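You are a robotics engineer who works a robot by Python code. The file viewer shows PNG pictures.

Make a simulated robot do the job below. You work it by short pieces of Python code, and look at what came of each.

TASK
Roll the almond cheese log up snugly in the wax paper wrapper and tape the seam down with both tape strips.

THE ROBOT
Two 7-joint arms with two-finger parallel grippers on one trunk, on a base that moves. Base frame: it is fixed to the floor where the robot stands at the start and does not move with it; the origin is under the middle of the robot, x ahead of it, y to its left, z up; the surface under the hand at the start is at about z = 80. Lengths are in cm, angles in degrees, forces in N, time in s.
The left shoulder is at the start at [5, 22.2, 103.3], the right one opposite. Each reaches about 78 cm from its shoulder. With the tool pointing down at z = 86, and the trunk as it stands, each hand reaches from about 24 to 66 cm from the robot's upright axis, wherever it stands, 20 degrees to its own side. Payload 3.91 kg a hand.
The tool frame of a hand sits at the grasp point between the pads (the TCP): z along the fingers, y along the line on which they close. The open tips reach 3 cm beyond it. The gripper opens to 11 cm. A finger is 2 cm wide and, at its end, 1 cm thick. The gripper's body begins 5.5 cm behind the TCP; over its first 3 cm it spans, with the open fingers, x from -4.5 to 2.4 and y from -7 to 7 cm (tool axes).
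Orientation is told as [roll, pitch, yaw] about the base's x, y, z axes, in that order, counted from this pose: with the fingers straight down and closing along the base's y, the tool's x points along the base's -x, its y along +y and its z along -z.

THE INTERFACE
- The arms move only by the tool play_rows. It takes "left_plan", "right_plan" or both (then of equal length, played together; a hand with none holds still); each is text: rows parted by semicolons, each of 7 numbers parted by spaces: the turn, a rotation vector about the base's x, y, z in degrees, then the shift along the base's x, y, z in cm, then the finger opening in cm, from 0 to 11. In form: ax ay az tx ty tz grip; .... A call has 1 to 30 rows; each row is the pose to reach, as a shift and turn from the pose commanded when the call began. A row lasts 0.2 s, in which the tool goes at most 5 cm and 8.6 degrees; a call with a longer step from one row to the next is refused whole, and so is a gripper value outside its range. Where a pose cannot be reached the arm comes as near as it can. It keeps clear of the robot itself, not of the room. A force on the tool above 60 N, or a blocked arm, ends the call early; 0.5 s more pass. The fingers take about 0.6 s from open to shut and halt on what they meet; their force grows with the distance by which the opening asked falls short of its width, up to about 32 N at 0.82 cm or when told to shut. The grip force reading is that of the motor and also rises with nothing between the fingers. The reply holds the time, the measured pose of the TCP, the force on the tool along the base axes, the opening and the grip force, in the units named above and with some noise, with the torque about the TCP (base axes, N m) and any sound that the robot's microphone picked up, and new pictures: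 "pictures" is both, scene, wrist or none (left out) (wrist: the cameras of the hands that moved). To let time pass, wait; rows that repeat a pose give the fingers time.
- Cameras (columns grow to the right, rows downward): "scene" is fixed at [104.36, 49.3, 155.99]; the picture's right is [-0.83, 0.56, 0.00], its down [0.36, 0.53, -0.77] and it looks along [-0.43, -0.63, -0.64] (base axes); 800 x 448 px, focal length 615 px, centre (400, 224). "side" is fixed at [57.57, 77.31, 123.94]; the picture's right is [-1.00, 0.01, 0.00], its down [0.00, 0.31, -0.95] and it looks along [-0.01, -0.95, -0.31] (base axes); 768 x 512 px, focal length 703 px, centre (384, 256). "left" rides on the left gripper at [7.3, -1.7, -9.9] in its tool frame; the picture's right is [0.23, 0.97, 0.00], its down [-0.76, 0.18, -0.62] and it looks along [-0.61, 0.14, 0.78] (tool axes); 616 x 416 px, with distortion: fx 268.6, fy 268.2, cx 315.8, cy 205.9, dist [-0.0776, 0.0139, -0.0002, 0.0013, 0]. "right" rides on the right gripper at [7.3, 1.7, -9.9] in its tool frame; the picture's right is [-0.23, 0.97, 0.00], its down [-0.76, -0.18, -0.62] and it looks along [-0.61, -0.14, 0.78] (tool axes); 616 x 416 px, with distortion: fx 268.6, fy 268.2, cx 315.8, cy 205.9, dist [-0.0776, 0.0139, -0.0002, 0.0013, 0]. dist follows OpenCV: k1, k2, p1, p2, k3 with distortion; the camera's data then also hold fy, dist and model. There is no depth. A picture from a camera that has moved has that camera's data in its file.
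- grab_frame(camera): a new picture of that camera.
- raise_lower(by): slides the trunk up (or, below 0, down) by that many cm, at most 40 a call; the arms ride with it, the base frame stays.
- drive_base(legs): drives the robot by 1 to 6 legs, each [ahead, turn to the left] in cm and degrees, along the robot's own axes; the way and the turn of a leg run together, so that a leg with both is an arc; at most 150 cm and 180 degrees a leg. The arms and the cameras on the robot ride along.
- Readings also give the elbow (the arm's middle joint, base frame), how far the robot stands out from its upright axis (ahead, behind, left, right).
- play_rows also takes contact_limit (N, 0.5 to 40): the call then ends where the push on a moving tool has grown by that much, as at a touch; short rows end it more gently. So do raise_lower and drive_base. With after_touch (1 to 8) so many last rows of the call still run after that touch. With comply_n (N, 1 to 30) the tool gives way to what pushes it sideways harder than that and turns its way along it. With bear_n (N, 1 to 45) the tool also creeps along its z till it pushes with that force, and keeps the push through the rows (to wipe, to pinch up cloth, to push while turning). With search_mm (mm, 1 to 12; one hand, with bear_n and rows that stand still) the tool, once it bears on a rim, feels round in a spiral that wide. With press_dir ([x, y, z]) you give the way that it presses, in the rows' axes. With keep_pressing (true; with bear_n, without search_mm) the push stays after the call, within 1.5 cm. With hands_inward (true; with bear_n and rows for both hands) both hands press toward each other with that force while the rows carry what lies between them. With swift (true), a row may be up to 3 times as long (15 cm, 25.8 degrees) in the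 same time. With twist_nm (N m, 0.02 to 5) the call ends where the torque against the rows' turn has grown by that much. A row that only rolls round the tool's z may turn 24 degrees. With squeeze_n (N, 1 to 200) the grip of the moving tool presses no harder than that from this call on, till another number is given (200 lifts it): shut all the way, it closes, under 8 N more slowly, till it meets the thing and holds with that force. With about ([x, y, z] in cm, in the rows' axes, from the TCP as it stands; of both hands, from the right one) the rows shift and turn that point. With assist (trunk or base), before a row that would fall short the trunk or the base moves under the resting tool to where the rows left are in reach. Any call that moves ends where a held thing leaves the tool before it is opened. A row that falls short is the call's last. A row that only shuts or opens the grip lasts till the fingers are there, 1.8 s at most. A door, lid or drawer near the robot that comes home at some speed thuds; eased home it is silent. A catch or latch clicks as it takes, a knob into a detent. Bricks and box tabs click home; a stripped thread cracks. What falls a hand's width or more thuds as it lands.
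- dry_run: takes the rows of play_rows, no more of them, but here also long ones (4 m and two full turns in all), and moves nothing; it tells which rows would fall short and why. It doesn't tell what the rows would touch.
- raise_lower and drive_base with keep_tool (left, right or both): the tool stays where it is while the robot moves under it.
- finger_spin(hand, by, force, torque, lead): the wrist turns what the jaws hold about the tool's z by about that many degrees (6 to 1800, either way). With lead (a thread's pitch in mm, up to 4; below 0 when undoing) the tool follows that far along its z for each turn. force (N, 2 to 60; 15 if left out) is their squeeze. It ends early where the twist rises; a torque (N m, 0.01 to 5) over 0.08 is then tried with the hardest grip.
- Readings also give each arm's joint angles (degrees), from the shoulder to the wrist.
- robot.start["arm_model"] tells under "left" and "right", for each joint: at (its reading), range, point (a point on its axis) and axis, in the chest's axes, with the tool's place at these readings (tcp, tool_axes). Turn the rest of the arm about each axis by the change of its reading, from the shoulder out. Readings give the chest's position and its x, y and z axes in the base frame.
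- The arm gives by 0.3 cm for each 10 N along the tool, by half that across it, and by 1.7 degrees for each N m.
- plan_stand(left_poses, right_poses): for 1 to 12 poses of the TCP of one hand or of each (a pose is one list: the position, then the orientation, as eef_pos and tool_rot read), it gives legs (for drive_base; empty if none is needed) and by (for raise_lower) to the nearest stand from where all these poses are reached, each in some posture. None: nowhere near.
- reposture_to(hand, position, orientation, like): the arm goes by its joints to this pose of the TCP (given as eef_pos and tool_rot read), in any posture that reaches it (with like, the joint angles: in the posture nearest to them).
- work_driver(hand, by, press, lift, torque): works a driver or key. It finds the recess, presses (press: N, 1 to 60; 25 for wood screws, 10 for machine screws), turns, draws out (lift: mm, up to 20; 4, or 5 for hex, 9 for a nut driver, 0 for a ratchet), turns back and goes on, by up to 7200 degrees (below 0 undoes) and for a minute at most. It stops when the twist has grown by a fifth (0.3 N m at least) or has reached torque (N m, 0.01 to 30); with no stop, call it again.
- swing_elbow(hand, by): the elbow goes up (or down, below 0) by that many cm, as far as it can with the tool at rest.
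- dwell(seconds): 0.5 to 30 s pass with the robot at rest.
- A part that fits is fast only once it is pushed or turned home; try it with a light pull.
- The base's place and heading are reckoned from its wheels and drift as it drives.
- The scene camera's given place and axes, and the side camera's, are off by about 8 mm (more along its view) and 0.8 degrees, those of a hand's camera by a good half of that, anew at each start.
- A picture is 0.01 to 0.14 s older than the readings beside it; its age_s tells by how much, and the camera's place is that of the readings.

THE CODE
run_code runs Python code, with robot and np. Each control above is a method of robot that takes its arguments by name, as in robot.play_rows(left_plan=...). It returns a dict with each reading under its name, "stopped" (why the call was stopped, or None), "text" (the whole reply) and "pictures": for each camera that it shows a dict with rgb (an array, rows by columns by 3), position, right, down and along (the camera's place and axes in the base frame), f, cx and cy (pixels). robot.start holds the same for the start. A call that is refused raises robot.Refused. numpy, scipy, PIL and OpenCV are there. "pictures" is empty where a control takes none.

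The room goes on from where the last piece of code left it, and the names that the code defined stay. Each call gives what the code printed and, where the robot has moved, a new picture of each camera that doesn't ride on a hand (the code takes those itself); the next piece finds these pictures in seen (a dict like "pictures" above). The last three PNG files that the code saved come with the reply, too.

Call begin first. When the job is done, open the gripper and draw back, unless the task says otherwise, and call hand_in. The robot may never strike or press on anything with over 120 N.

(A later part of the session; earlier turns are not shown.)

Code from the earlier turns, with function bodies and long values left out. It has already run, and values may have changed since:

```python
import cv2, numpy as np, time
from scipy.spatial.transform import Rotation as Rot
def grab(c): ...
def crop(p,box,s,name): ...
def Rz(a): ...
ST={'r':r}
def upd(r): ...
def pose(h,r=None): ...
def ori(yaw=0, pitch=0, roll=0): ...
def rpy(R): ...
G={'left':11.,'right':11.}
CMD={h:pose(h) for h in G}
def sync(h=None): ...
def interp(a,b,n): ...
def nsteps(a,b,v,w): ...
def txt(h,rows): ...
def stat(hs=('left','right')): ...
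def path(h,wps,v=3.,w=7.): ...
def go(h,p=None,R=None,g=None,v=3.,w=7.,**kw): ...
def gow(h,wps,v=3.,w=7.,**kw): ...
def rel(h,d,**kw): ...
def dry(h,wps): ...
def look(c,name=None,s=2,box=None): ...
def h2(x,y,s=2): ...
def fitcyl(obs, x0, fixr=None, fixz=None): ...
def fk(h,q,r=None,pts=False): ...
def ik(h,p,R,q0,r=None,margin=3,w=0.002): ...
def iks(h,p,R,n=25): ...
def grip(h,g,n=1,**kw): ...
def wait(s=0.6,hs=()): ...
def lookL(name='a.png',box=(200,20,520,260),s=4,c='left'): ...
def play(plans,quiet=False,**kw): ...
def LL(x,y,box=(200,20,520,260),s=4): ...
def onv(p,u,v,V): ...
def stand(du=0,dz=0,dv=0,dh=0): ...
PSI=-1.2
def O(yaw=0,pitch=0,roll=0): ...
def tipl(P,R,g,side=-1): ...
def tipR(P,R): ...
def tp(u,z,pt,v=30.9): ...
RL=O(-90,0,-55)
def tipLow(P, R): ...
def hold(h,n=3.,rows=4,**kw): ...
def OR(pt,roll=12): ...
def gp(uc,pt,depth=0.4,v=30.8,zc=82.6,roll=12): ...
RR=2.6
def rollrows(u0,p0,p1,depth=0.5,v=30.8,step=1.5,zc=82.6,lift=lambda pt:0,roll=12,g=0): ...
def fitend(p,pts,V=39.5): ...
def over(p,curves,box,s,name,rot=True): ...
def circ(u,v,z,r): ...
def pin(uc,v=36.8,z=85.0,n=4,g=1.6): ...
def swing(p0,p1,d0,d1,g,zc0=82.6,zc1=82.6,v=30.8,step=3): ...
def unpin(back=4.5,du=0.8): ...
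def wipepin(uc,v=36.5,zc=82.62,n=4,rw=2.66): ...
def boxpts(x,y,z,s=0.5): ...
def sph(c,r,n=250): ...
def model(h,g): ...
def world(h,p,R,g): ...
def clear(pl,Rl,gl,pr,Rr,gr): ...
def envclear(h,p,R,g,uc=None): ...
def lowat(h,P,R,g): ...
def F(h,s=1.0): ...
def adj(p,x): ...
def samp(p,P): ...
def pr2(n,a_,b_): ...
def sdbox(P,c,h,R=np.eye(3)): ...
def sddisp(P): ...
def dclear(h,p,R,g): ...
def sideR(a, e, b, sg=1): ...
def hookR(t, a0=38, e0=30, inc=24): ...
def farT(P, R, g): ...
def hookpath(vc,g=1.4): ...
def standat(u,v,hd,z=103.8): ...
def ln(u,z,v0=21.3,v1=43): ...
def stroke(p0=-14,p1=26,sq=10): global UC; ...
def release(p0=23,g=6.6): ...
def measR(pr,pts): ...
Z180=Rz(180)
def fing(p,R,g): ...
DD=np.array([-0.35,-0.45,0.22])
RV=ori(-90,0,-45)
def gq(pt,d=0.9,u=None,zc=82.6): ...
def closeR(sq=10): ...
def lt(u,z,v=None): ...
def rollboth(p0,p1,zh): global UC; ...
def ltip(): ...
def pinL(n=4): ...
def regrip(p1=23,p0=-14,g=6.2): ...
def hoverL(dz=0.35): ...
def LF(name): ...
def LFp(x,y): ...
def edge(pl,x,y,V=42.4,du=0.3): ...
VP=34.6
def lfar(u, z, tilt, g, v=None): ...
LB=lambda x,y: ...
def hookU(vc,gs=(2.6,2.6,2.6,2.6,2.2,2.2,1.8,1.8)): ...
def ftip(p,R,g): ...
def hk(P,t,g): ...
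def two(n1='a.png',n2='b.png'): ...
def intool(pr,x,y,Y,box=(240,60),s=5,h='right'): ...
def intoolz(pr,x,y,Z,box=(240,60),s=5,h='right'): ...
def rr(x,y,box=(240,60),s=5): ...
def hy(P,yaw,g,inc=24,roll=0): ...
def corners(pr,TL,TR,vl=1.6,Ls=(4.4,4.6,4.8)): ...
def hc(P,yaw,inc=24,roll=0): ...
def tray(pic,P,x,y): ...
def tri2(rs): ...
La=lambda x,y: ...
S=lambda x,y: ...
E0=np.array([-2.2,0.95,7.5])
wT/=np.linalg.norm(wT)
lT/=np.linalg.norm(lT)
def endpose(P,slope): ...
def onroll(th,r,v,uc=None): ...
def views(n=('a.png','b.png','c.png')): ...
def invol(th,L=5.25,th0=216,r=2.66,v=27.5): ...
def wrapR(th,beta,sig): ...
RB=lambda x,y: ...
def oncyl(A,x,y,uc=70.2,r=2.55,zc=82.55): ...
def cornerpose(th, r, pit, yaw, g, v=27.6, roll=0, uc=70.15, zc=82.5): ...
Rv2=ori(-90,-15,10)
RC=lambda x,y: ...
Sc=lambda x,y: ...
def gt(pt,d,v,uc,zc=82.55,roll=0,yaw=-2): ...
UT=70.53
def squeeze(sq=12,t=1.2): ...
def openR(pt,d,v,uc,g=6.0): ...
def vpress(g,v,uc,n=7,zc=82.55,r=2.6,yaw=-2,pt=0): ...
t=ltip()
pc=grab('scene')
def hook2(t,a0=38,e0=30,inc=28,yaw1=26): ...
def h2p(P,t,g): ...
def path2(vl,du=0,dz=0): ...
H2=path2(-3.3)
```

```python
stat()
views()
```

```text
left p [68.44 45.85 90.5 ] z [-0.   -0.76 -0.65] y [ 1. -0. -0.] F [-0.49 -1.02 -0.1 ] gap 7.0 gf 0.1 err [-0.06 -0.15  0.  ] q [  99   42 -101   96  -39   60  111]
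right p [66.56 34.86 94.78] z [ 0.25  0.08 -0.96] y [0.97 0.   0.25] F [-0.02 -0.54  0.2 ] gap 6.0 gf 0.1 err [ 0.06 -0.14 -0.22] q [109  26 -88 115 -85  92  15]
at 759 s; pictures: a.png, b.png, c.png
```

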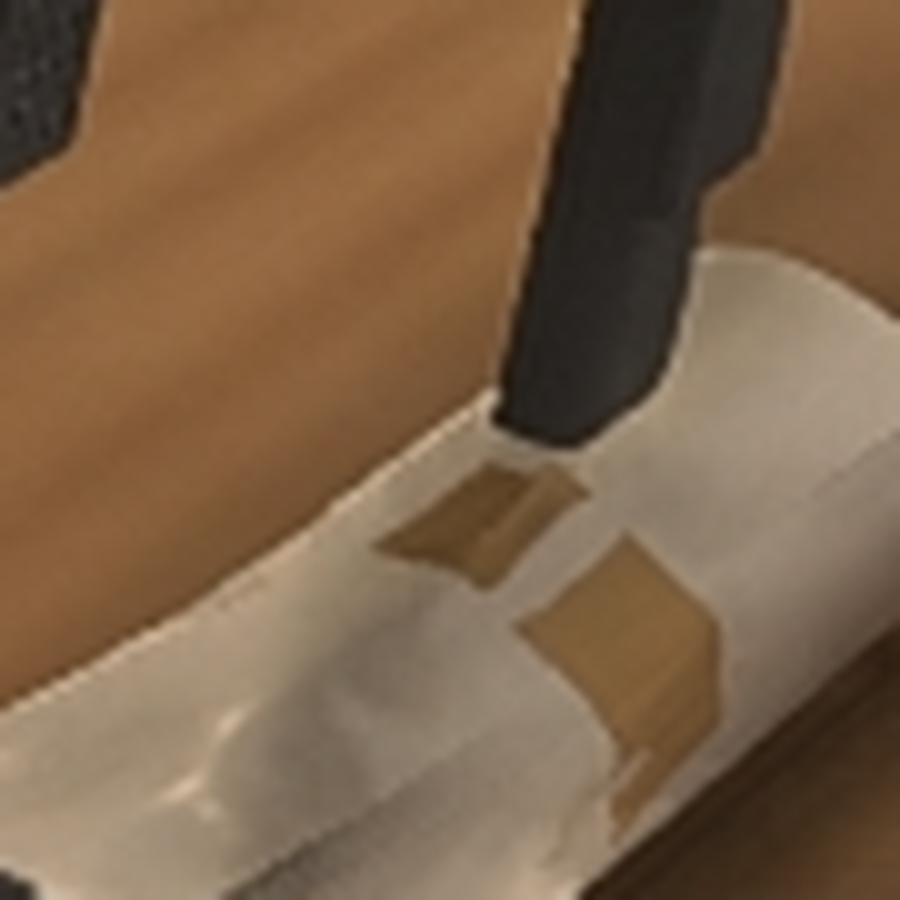

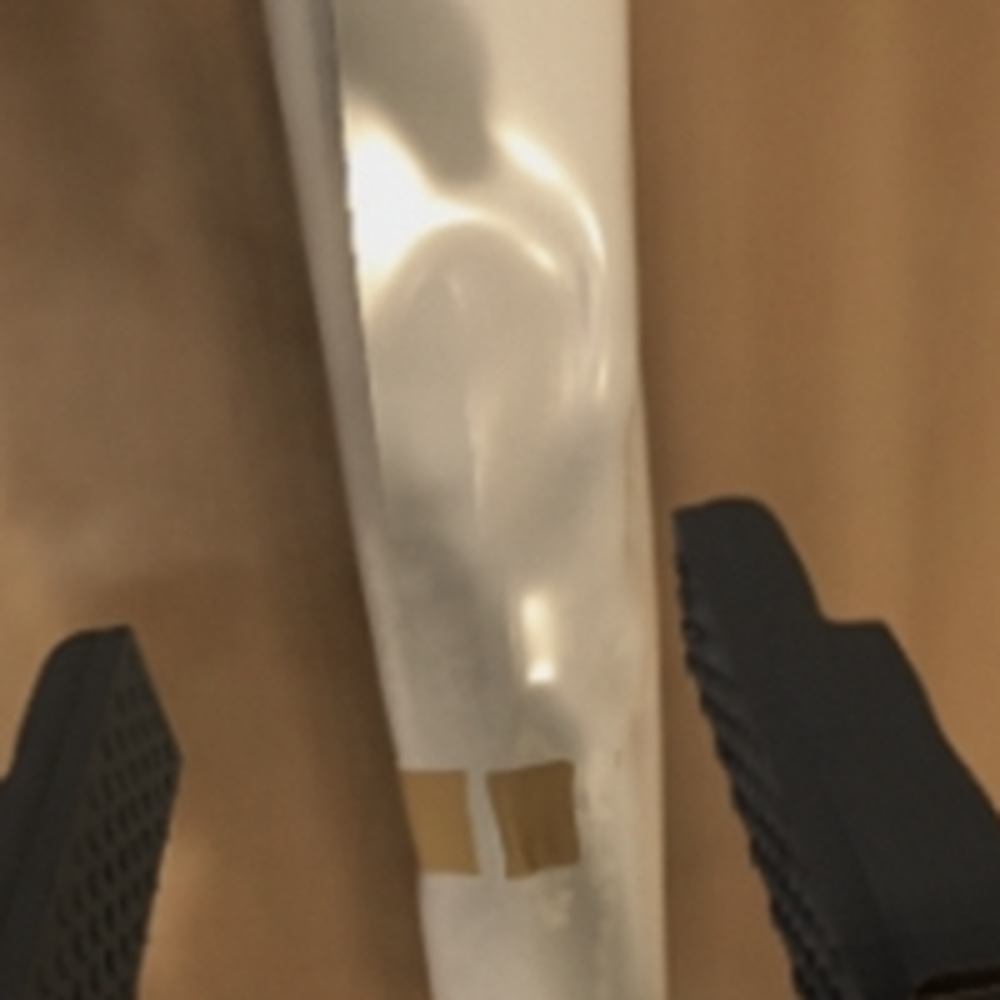

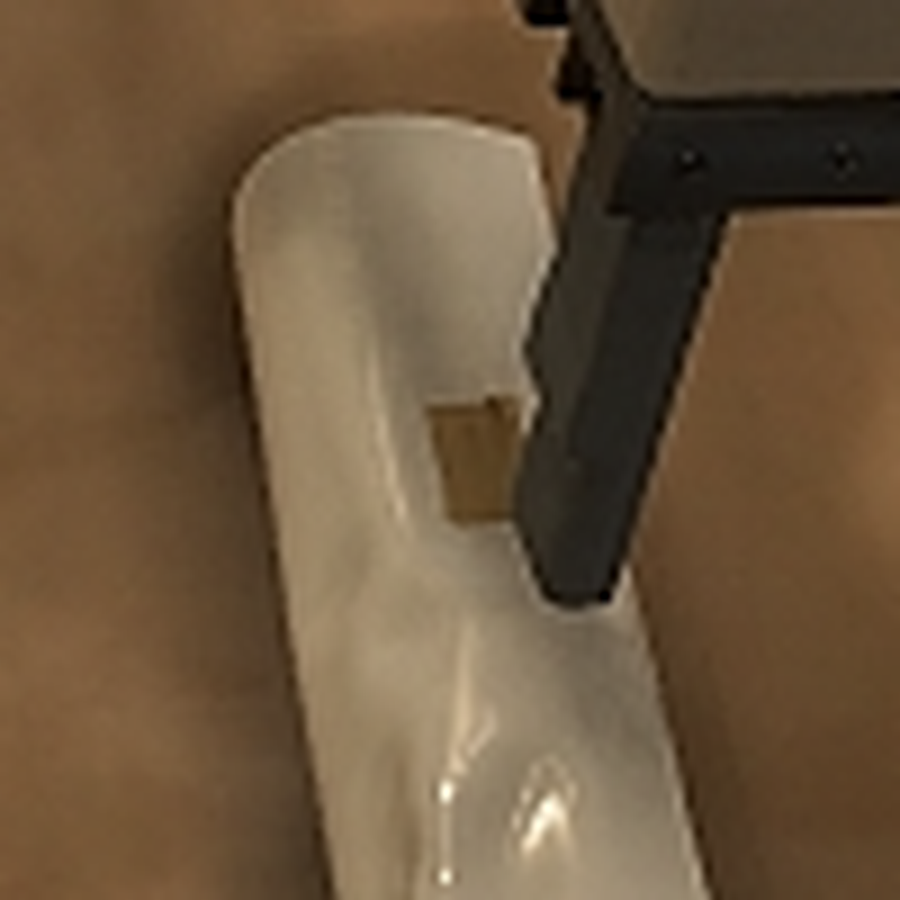

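```python
look('scene','a.png',2);look('left','b.png',2);look('right','c.png',2)
print(DD,E0,wT,lT,PSI)
```

```text
[-0.35 -0.45  0.22] [-2.2   0.95  7.5 ] [0.96 0.21 0.16] [-0.15 -0.03  0.99] -1.2
at 759 s; pictures: a.png, b.png, c.png
```

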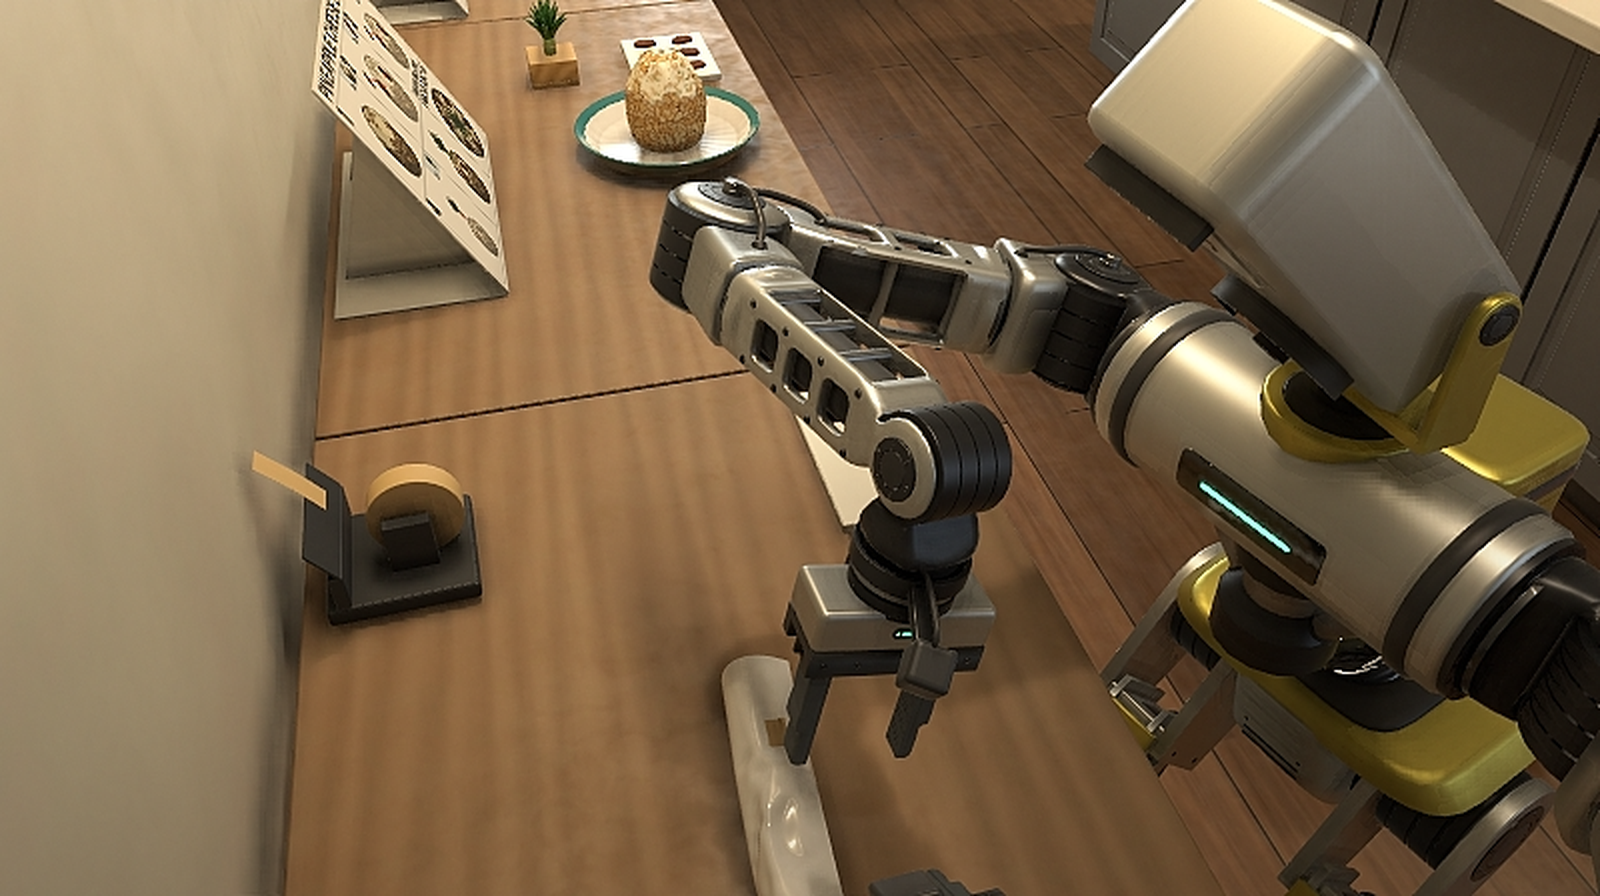

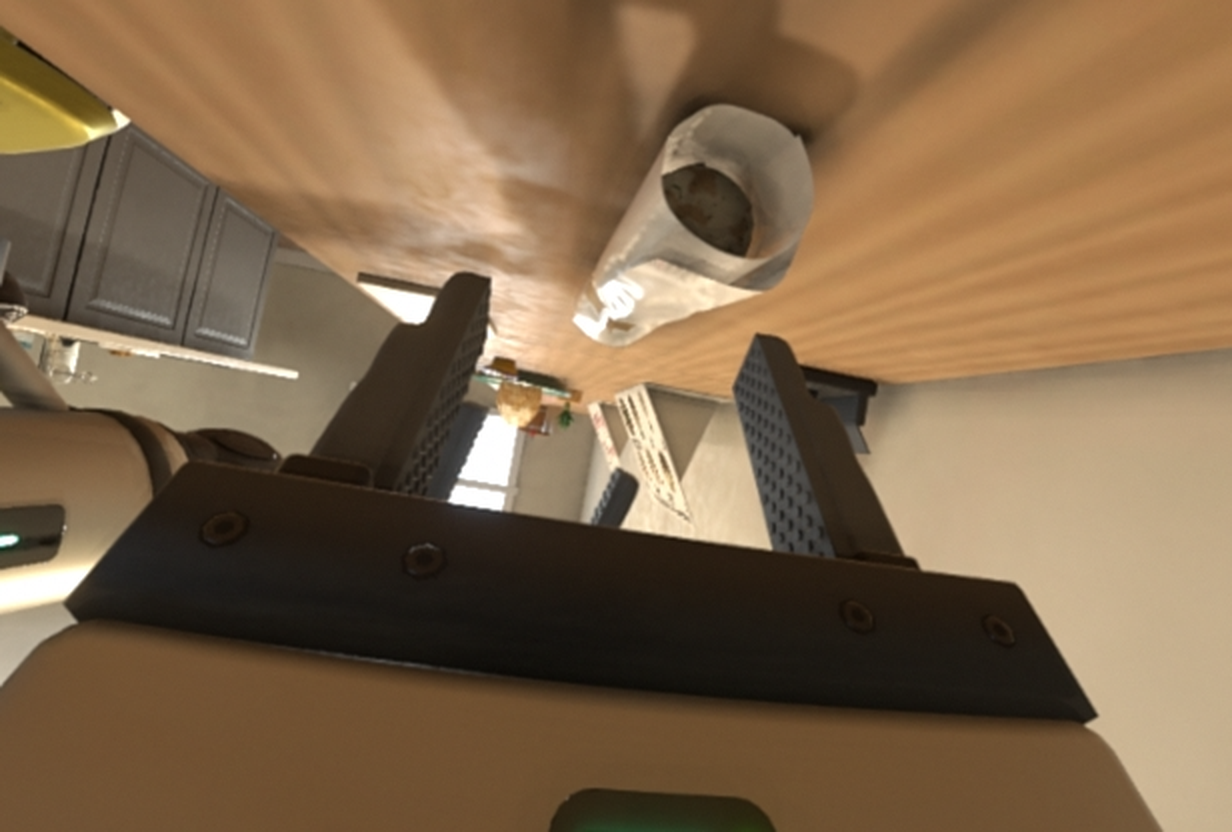

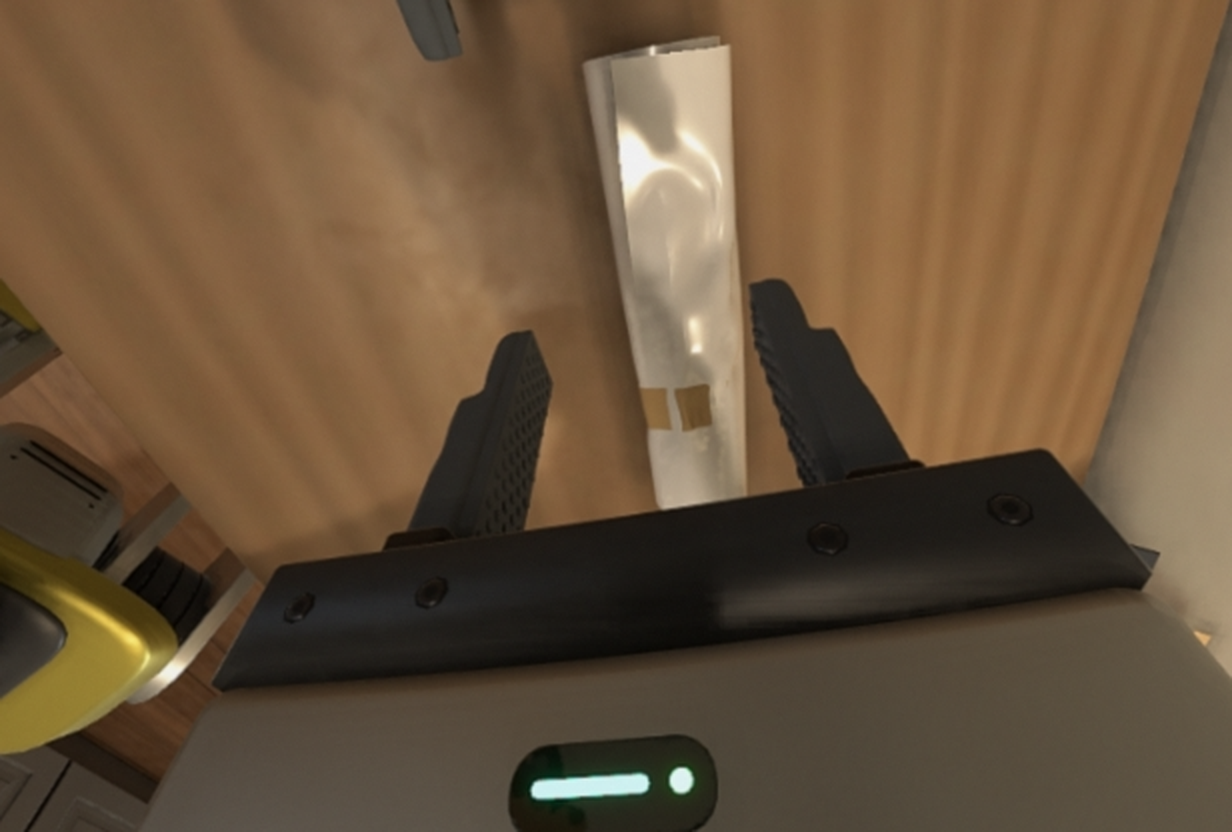

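```python
print(RL.round(2),VP,RR)
gow('right',[(*gt(-14,-5,27.2,UT),6.4)],v=1.5,quiet=True)
gow('right',[(*gt(-14,0.9,27.2,UT),6.4)],v=0.7,quiet=True)
print(F('right'))
squeeze(10)
views()
```

```text
[[ 0.01  1.   -0.02]
 [ 0.57 -0.02 -0.82]
 [-0.82 -0.   -0.57]] 34.6 2.6
[-0.73  0.27 -0.8 ]
gap 5.12 gf 8.9 [-0.1  0.6  0. ] [0.41 0.35 0.  ]
at 767 s; pictures: scene, side, a.png, b.png, c.png
```

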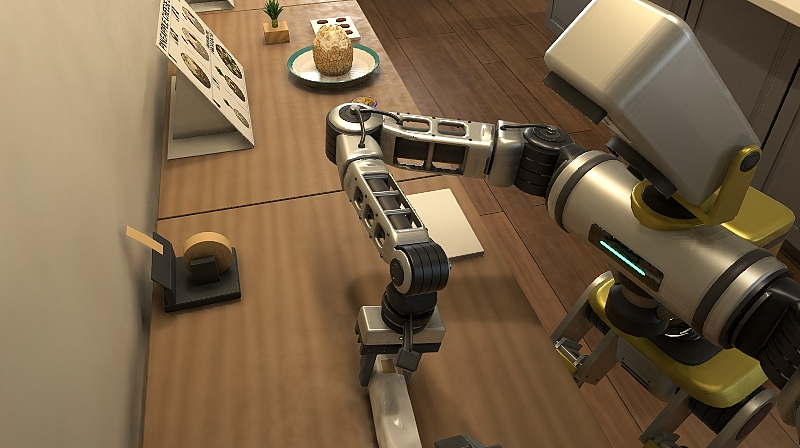

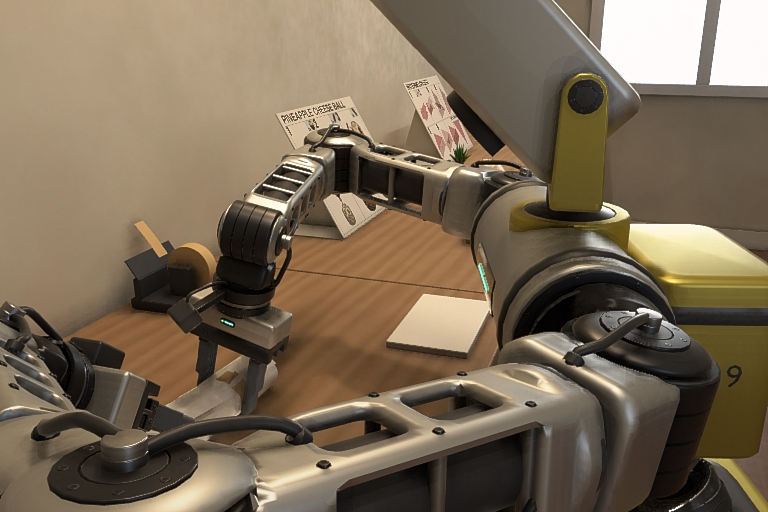

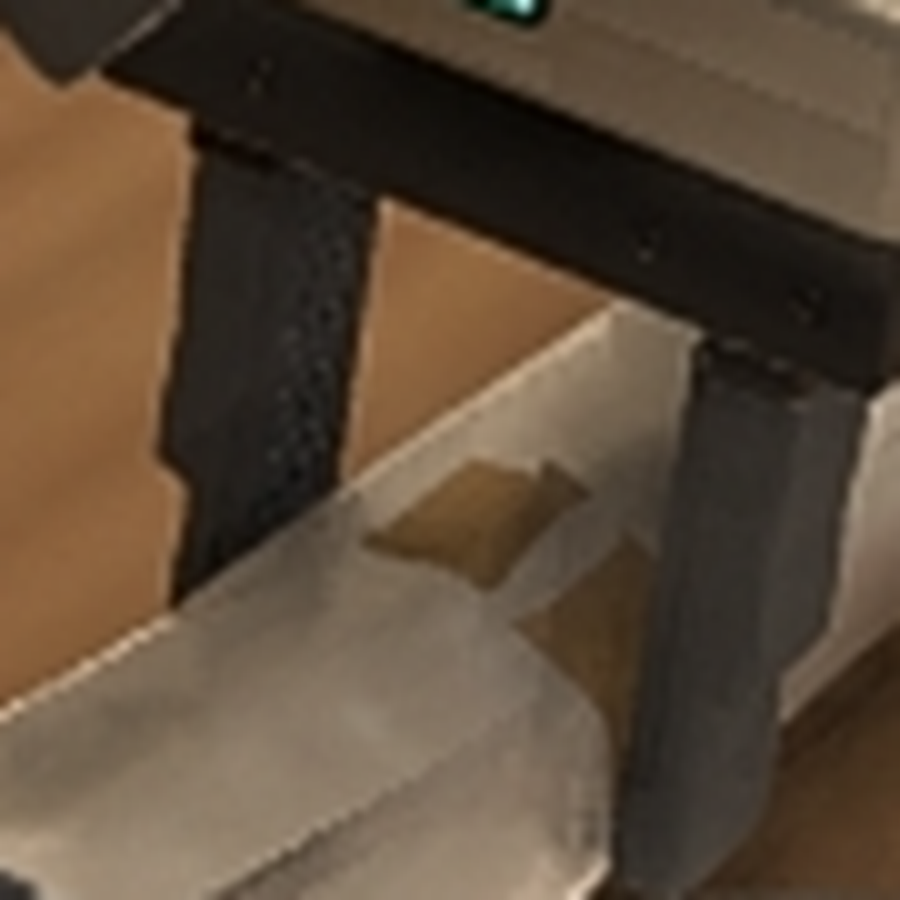

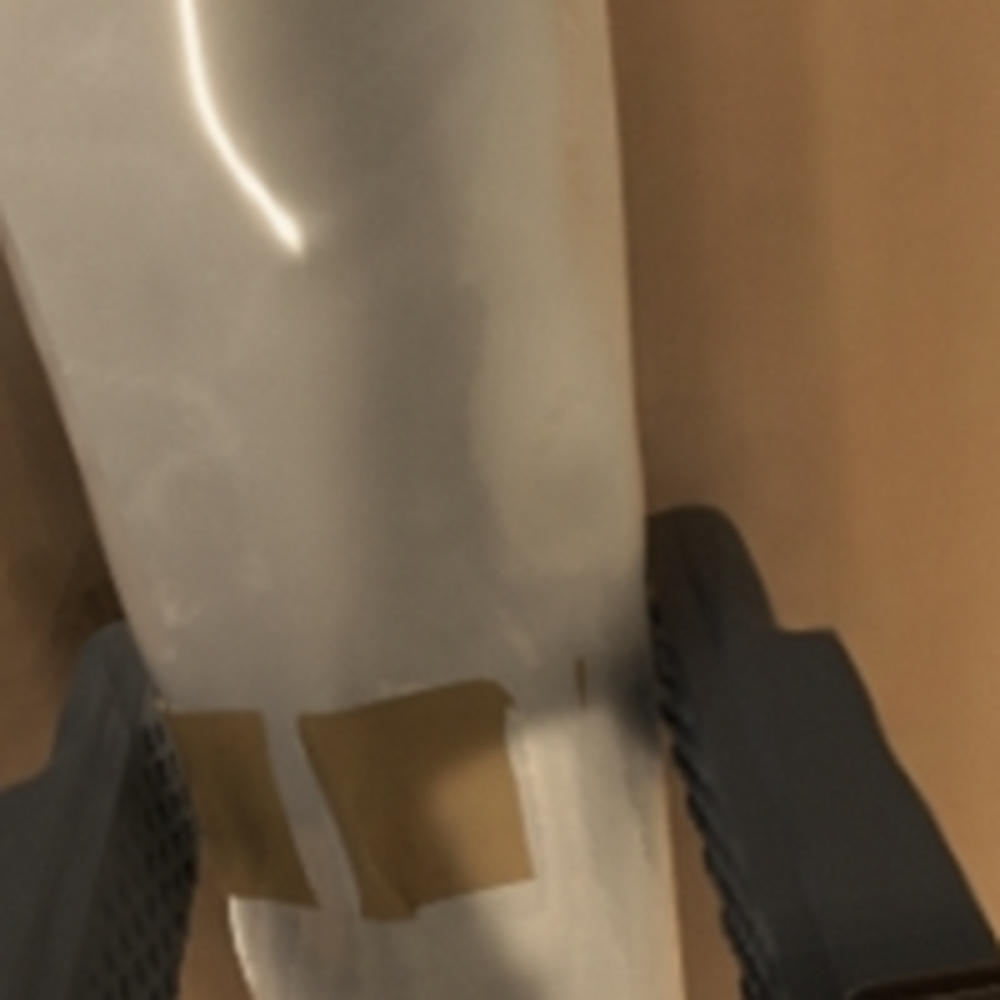

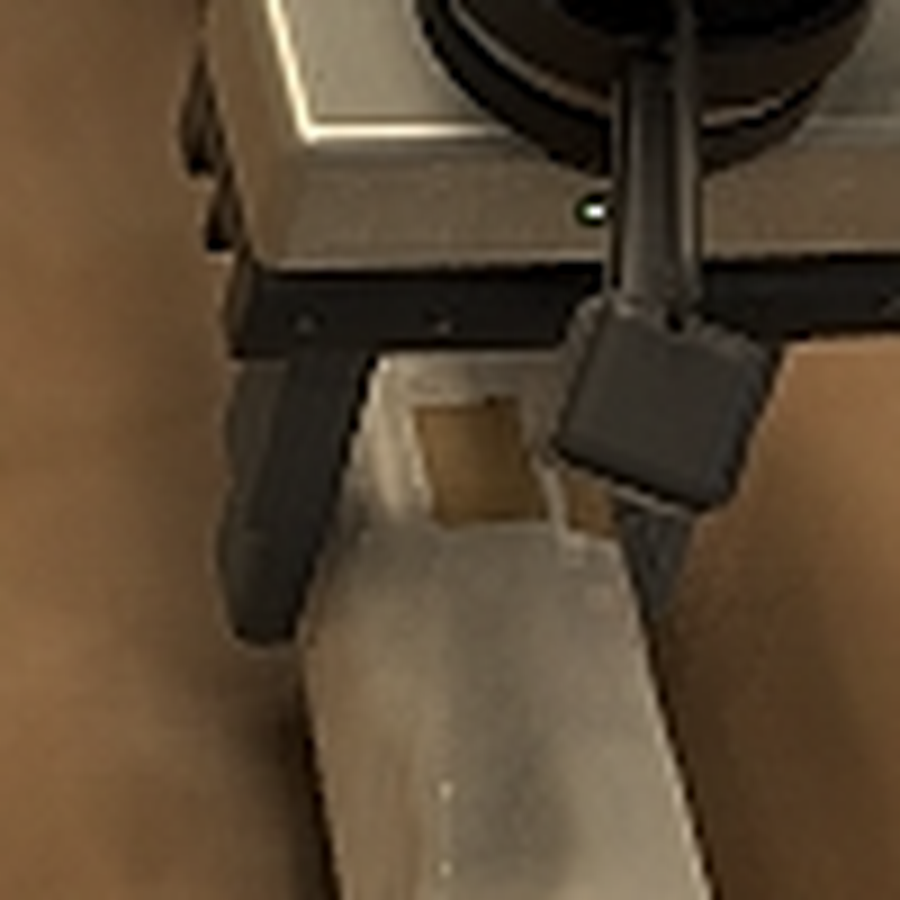

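```python
def roll2(p0,p1,v,u0,d=0.9,step=1.5,dz=0):
    n=max(1,int(np.ceil(abs(p1-p0)/step)));rows=[]
    for pt in np.linspace(p0,p1,n+1)[1:]:
        s=2.58*np.radians(pt-p0);rows.append((*gt(pt,d,v-0.035*s,u0+s,82.55+dz),0))
    return rows,u0+2.58*np.radians(p1-p0)
rows,U1=roll2(-14,22,27.2,UT)
print(dclear('right',rows[-1][0],rows[-1][1],5.2), clear(*CMD['left'],G['left'],rows[-1][0],rows[-1][1],5.2))
play({'right':rows[:12]});play({'right':rows[12:]});UT=U1;print(UT,F('right'))
ps=grab('side');crop(ps,(160,325,280,425),8,'a.png');look('right','b.png',3,(200,0,480,260));pl=lookL('c.png',(260,20,460,200),5)
```

```text
[27.92 21.91 25.43 23.39  7.5 ] 8.68
right p [71.33 27.05 84.52] z [-0.07  0.   -1.  ] y [ 1.   -0.04 -0.07] F [-0.66 -0.23  2.5 ] gap 5.14 gf 10.1 err [-0.16 -0.12 -0.12] q [ 96  40 -95 108 -82  88  -4]
right p [72.75 27.05 84.29] z [-0.38  0.01 -0.92] y [ 0.92 -0.03 -0.38] F [-0.6 -0.1  3.1] gap 5.17 gf 10.7 err [-0.19 -0.06 -0.21] q [ 91  36 -93  90 -68  95 -17]
72.15106180925234 [0.57 0.2  3.7 ]
at 774 s; pictures: scene, side, a.png, b.png, c.png
```

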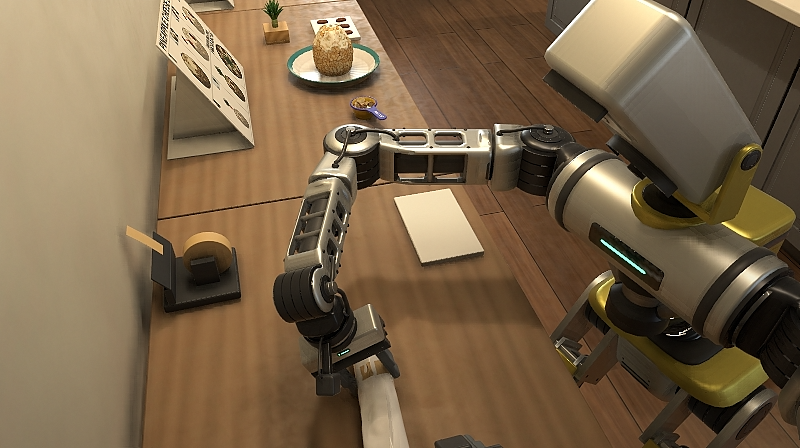

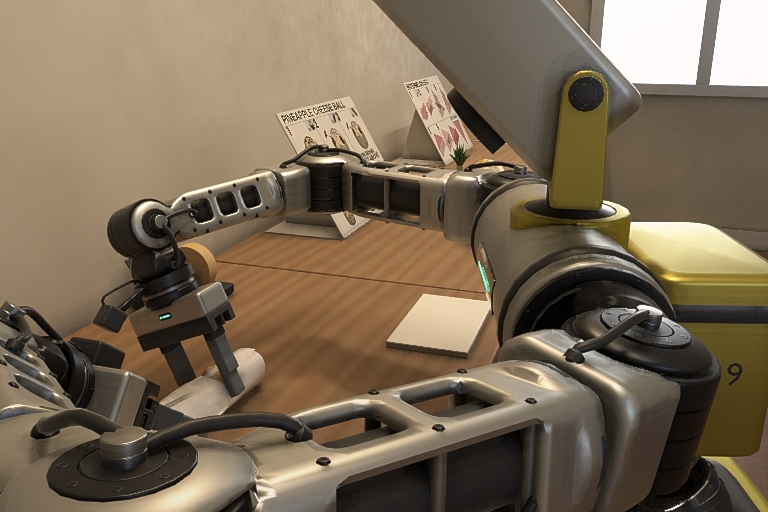

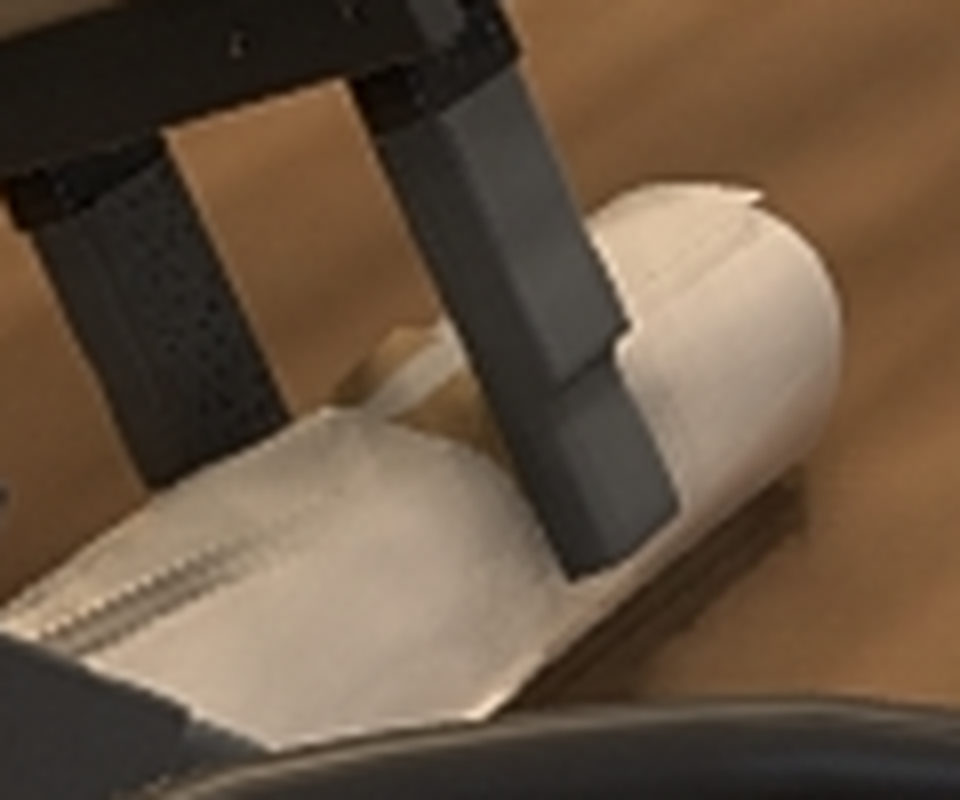

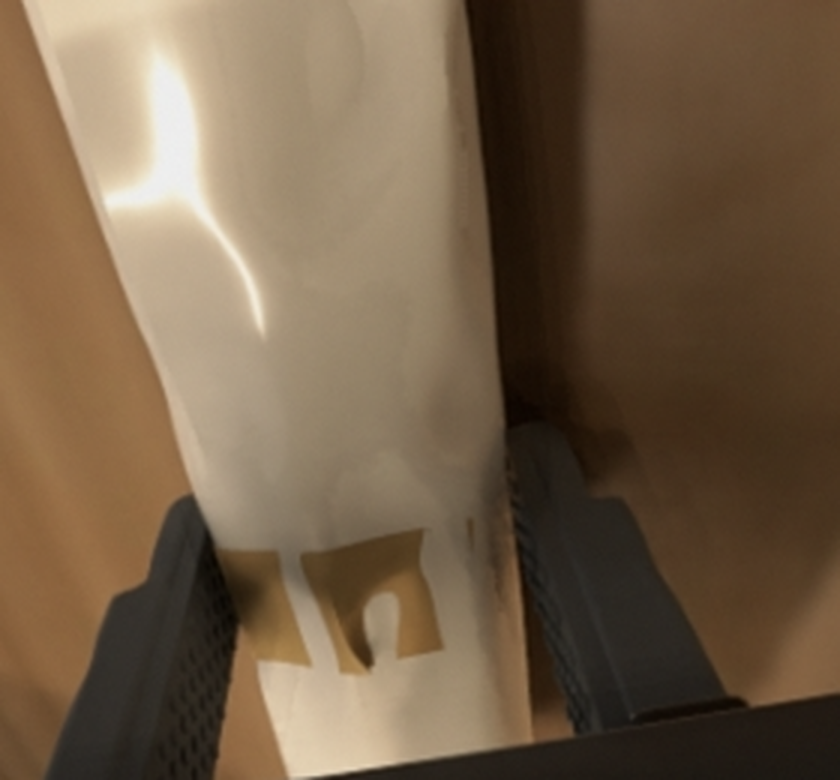

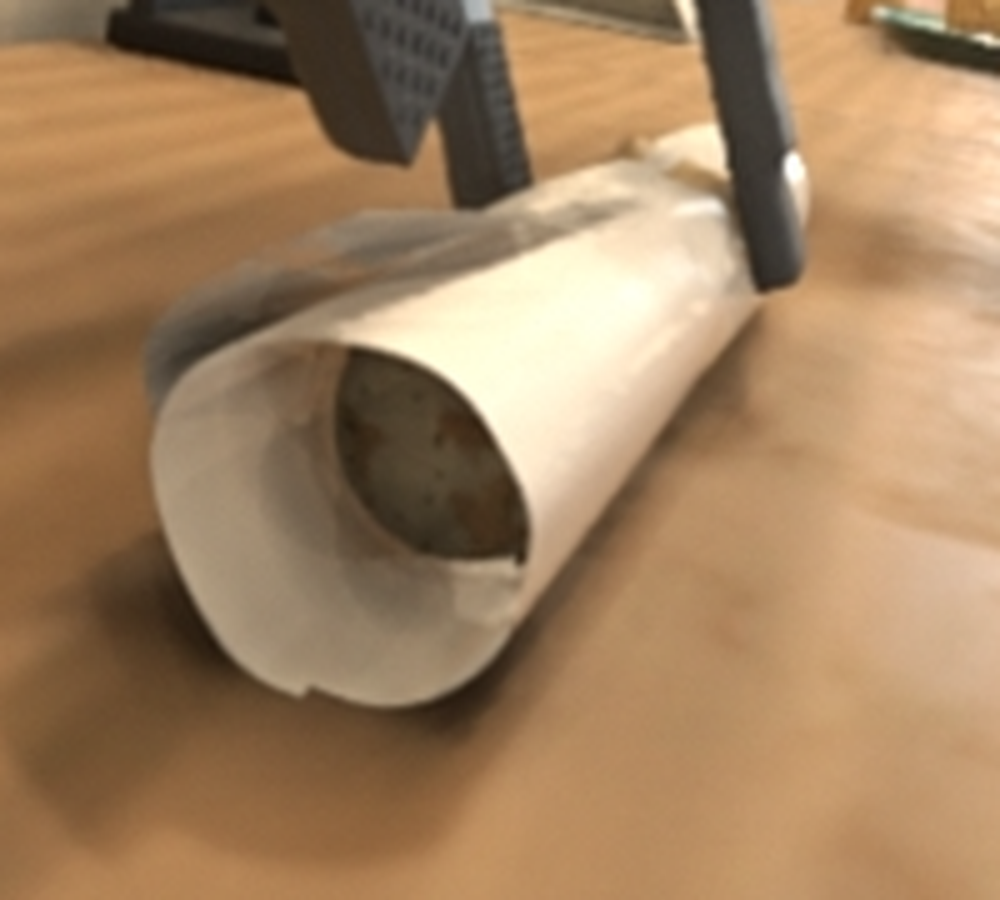

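```python
V1=27.05
openR(22,0.9,V1,UT,6.2)
r=wait(1.0)
ps=grab('side');crop(ps,(180,335,280,425),9,'a.png')
def swing2(p0,p1,v,uc,g=6.2,d=0.6,step=3):
    n=max(2,int(np.ceil(abs(p1-p0)/step)))
    play({'right':[(*gt(pt,d,v,uc),g) for pt in np.linspace(p0,p1,n+1)[1:]]},quiet=True)
go('right',*gt(22,-4,V1,UT),6.2,v=0.8)
ps=grab('side');crop(ps,(180,335,280,425),9,'b.png')
pl=lookL('c.png',(260,20,460,200),5)
```

```text
right p [74.82 26.76 89.05] z [-0.39  0.01 -0.92] y [ 0.92 -0.03 -0.39] F [-0.76  0.05  0.  ] gap 6.16 gf 0.0 err [ 0.05 -0.2   0.01] q [ 95  35 -90  85 -65 101 -19]
at 777 s; pictures: scene, side, a.png, b.png, c.png
```

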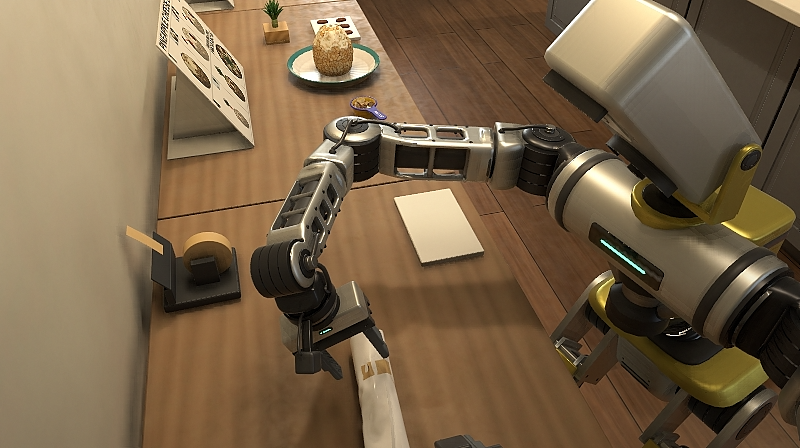

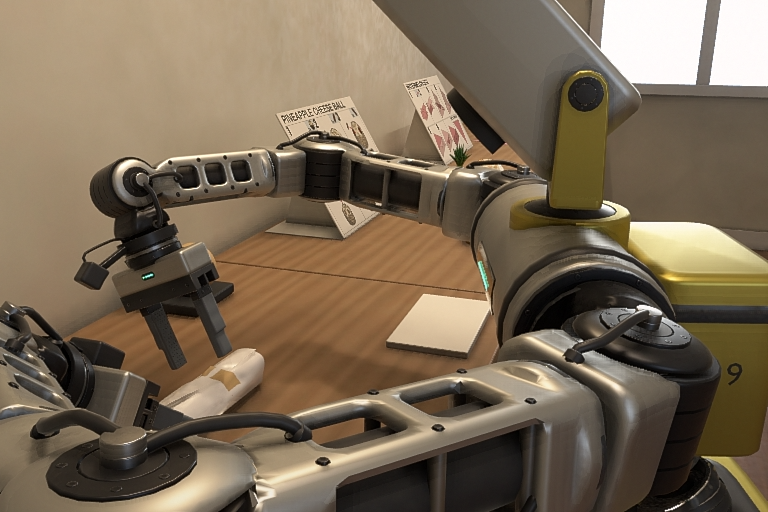

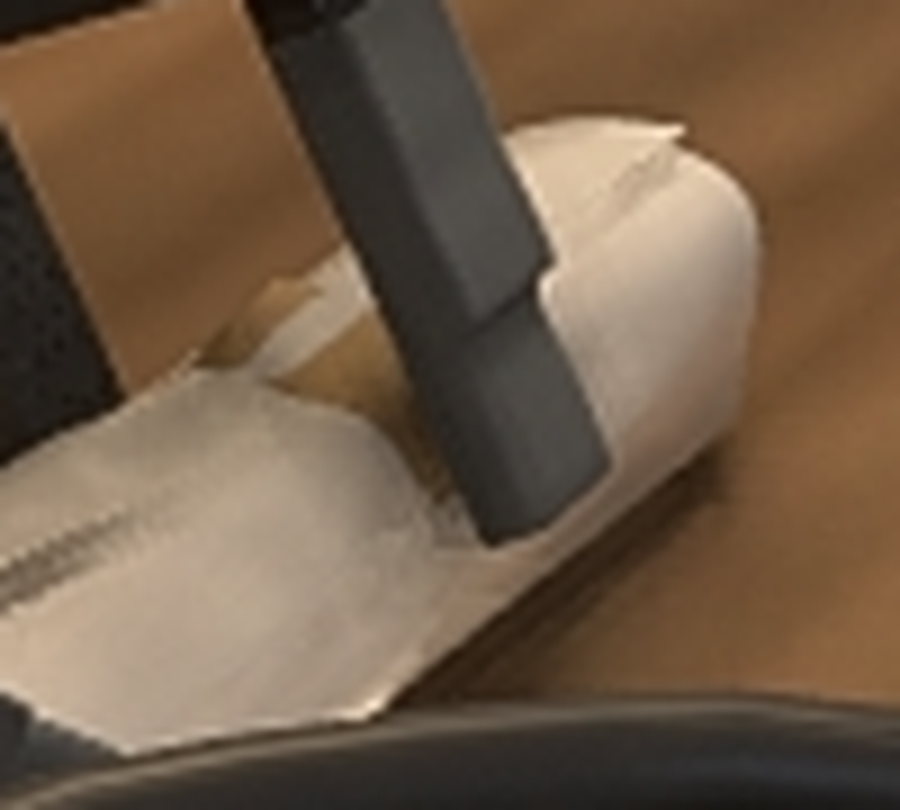

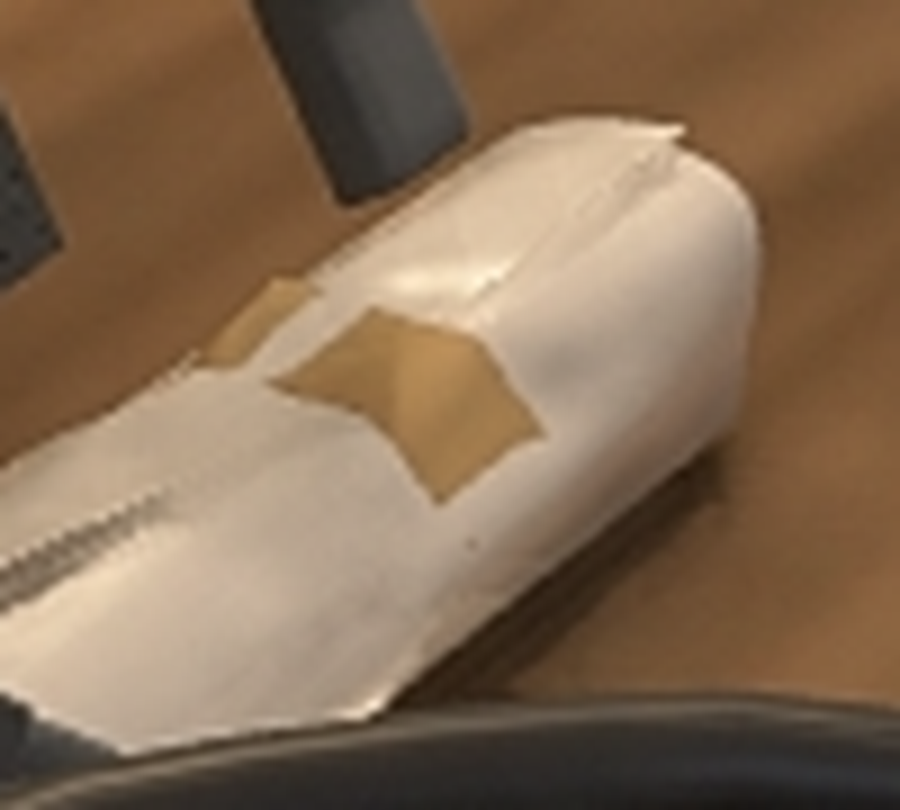

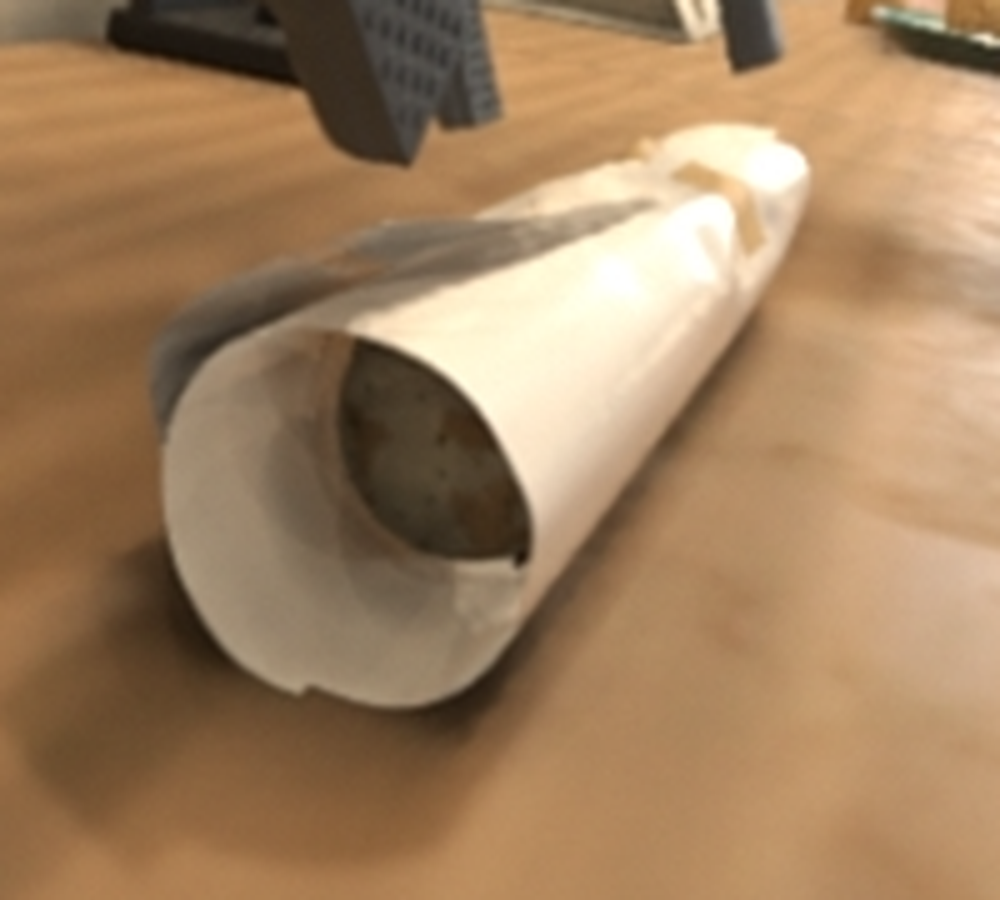

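```python
go('right',*gt(6,-4,V1,UT),6.3,v=1.0,quiet=True)
go('right',*gt(6,0.9,V1,UT-0.1),6.3,v=0.7,quiet=True)
UT-=0.1
squeeze(10);openR(6,0.9,V1,UT,6.2)
swing2(6,-8,V1,UT);go('right',*gt(-8,0.9,V1,UT),6.2,v=0.3,quiet=True)
squeeze(10);openR(-8,0.9,V1,UT,6.2)
swing2(-8,-21,V1,UT);go('right',*gt(-21,0.9,V1,UT),6.2,v=0.3,quiet=True)
squeeze(10);stat(['right'])
look('right','a.png',3,(200,0,480,260))
openR(-21,0.9,V1,UT,6.2)
swing2(-21,-5,V1,UT,d=0.3)
ps=grab('side');crop(ps,(180,335,280,425),9,'b.png')
pl=lookL('c.png',(260,20,460,200),5)
```

```text
gap 5.13 gf 8.3 [-0.83  0.56 -0.3 ] [-0.76 -0.26  0.9 ]
gap 5.14 gf 8.7 [-0.13  0.06 -0.6 ] [0.56 0.51 0.1 ]
gap 5.13 gf 8.4 [ 0.09  0.35 -0.2 ] [-0.14  0.69  0.2 ]
right p [71.36 27.01 84.29] z [ 0.35 -0.01 -0.94] y [ 0.94 -0.04  0.35] F [ 0.09  0.35 -0.2 ] gap 5.13 gf 8.4 err [ 0.06 -0.06 -0.22] q [  99   39 -101  124 -107   87   14]
at 798 s; pictures: scene, side, a.png, b.png, c.png
```

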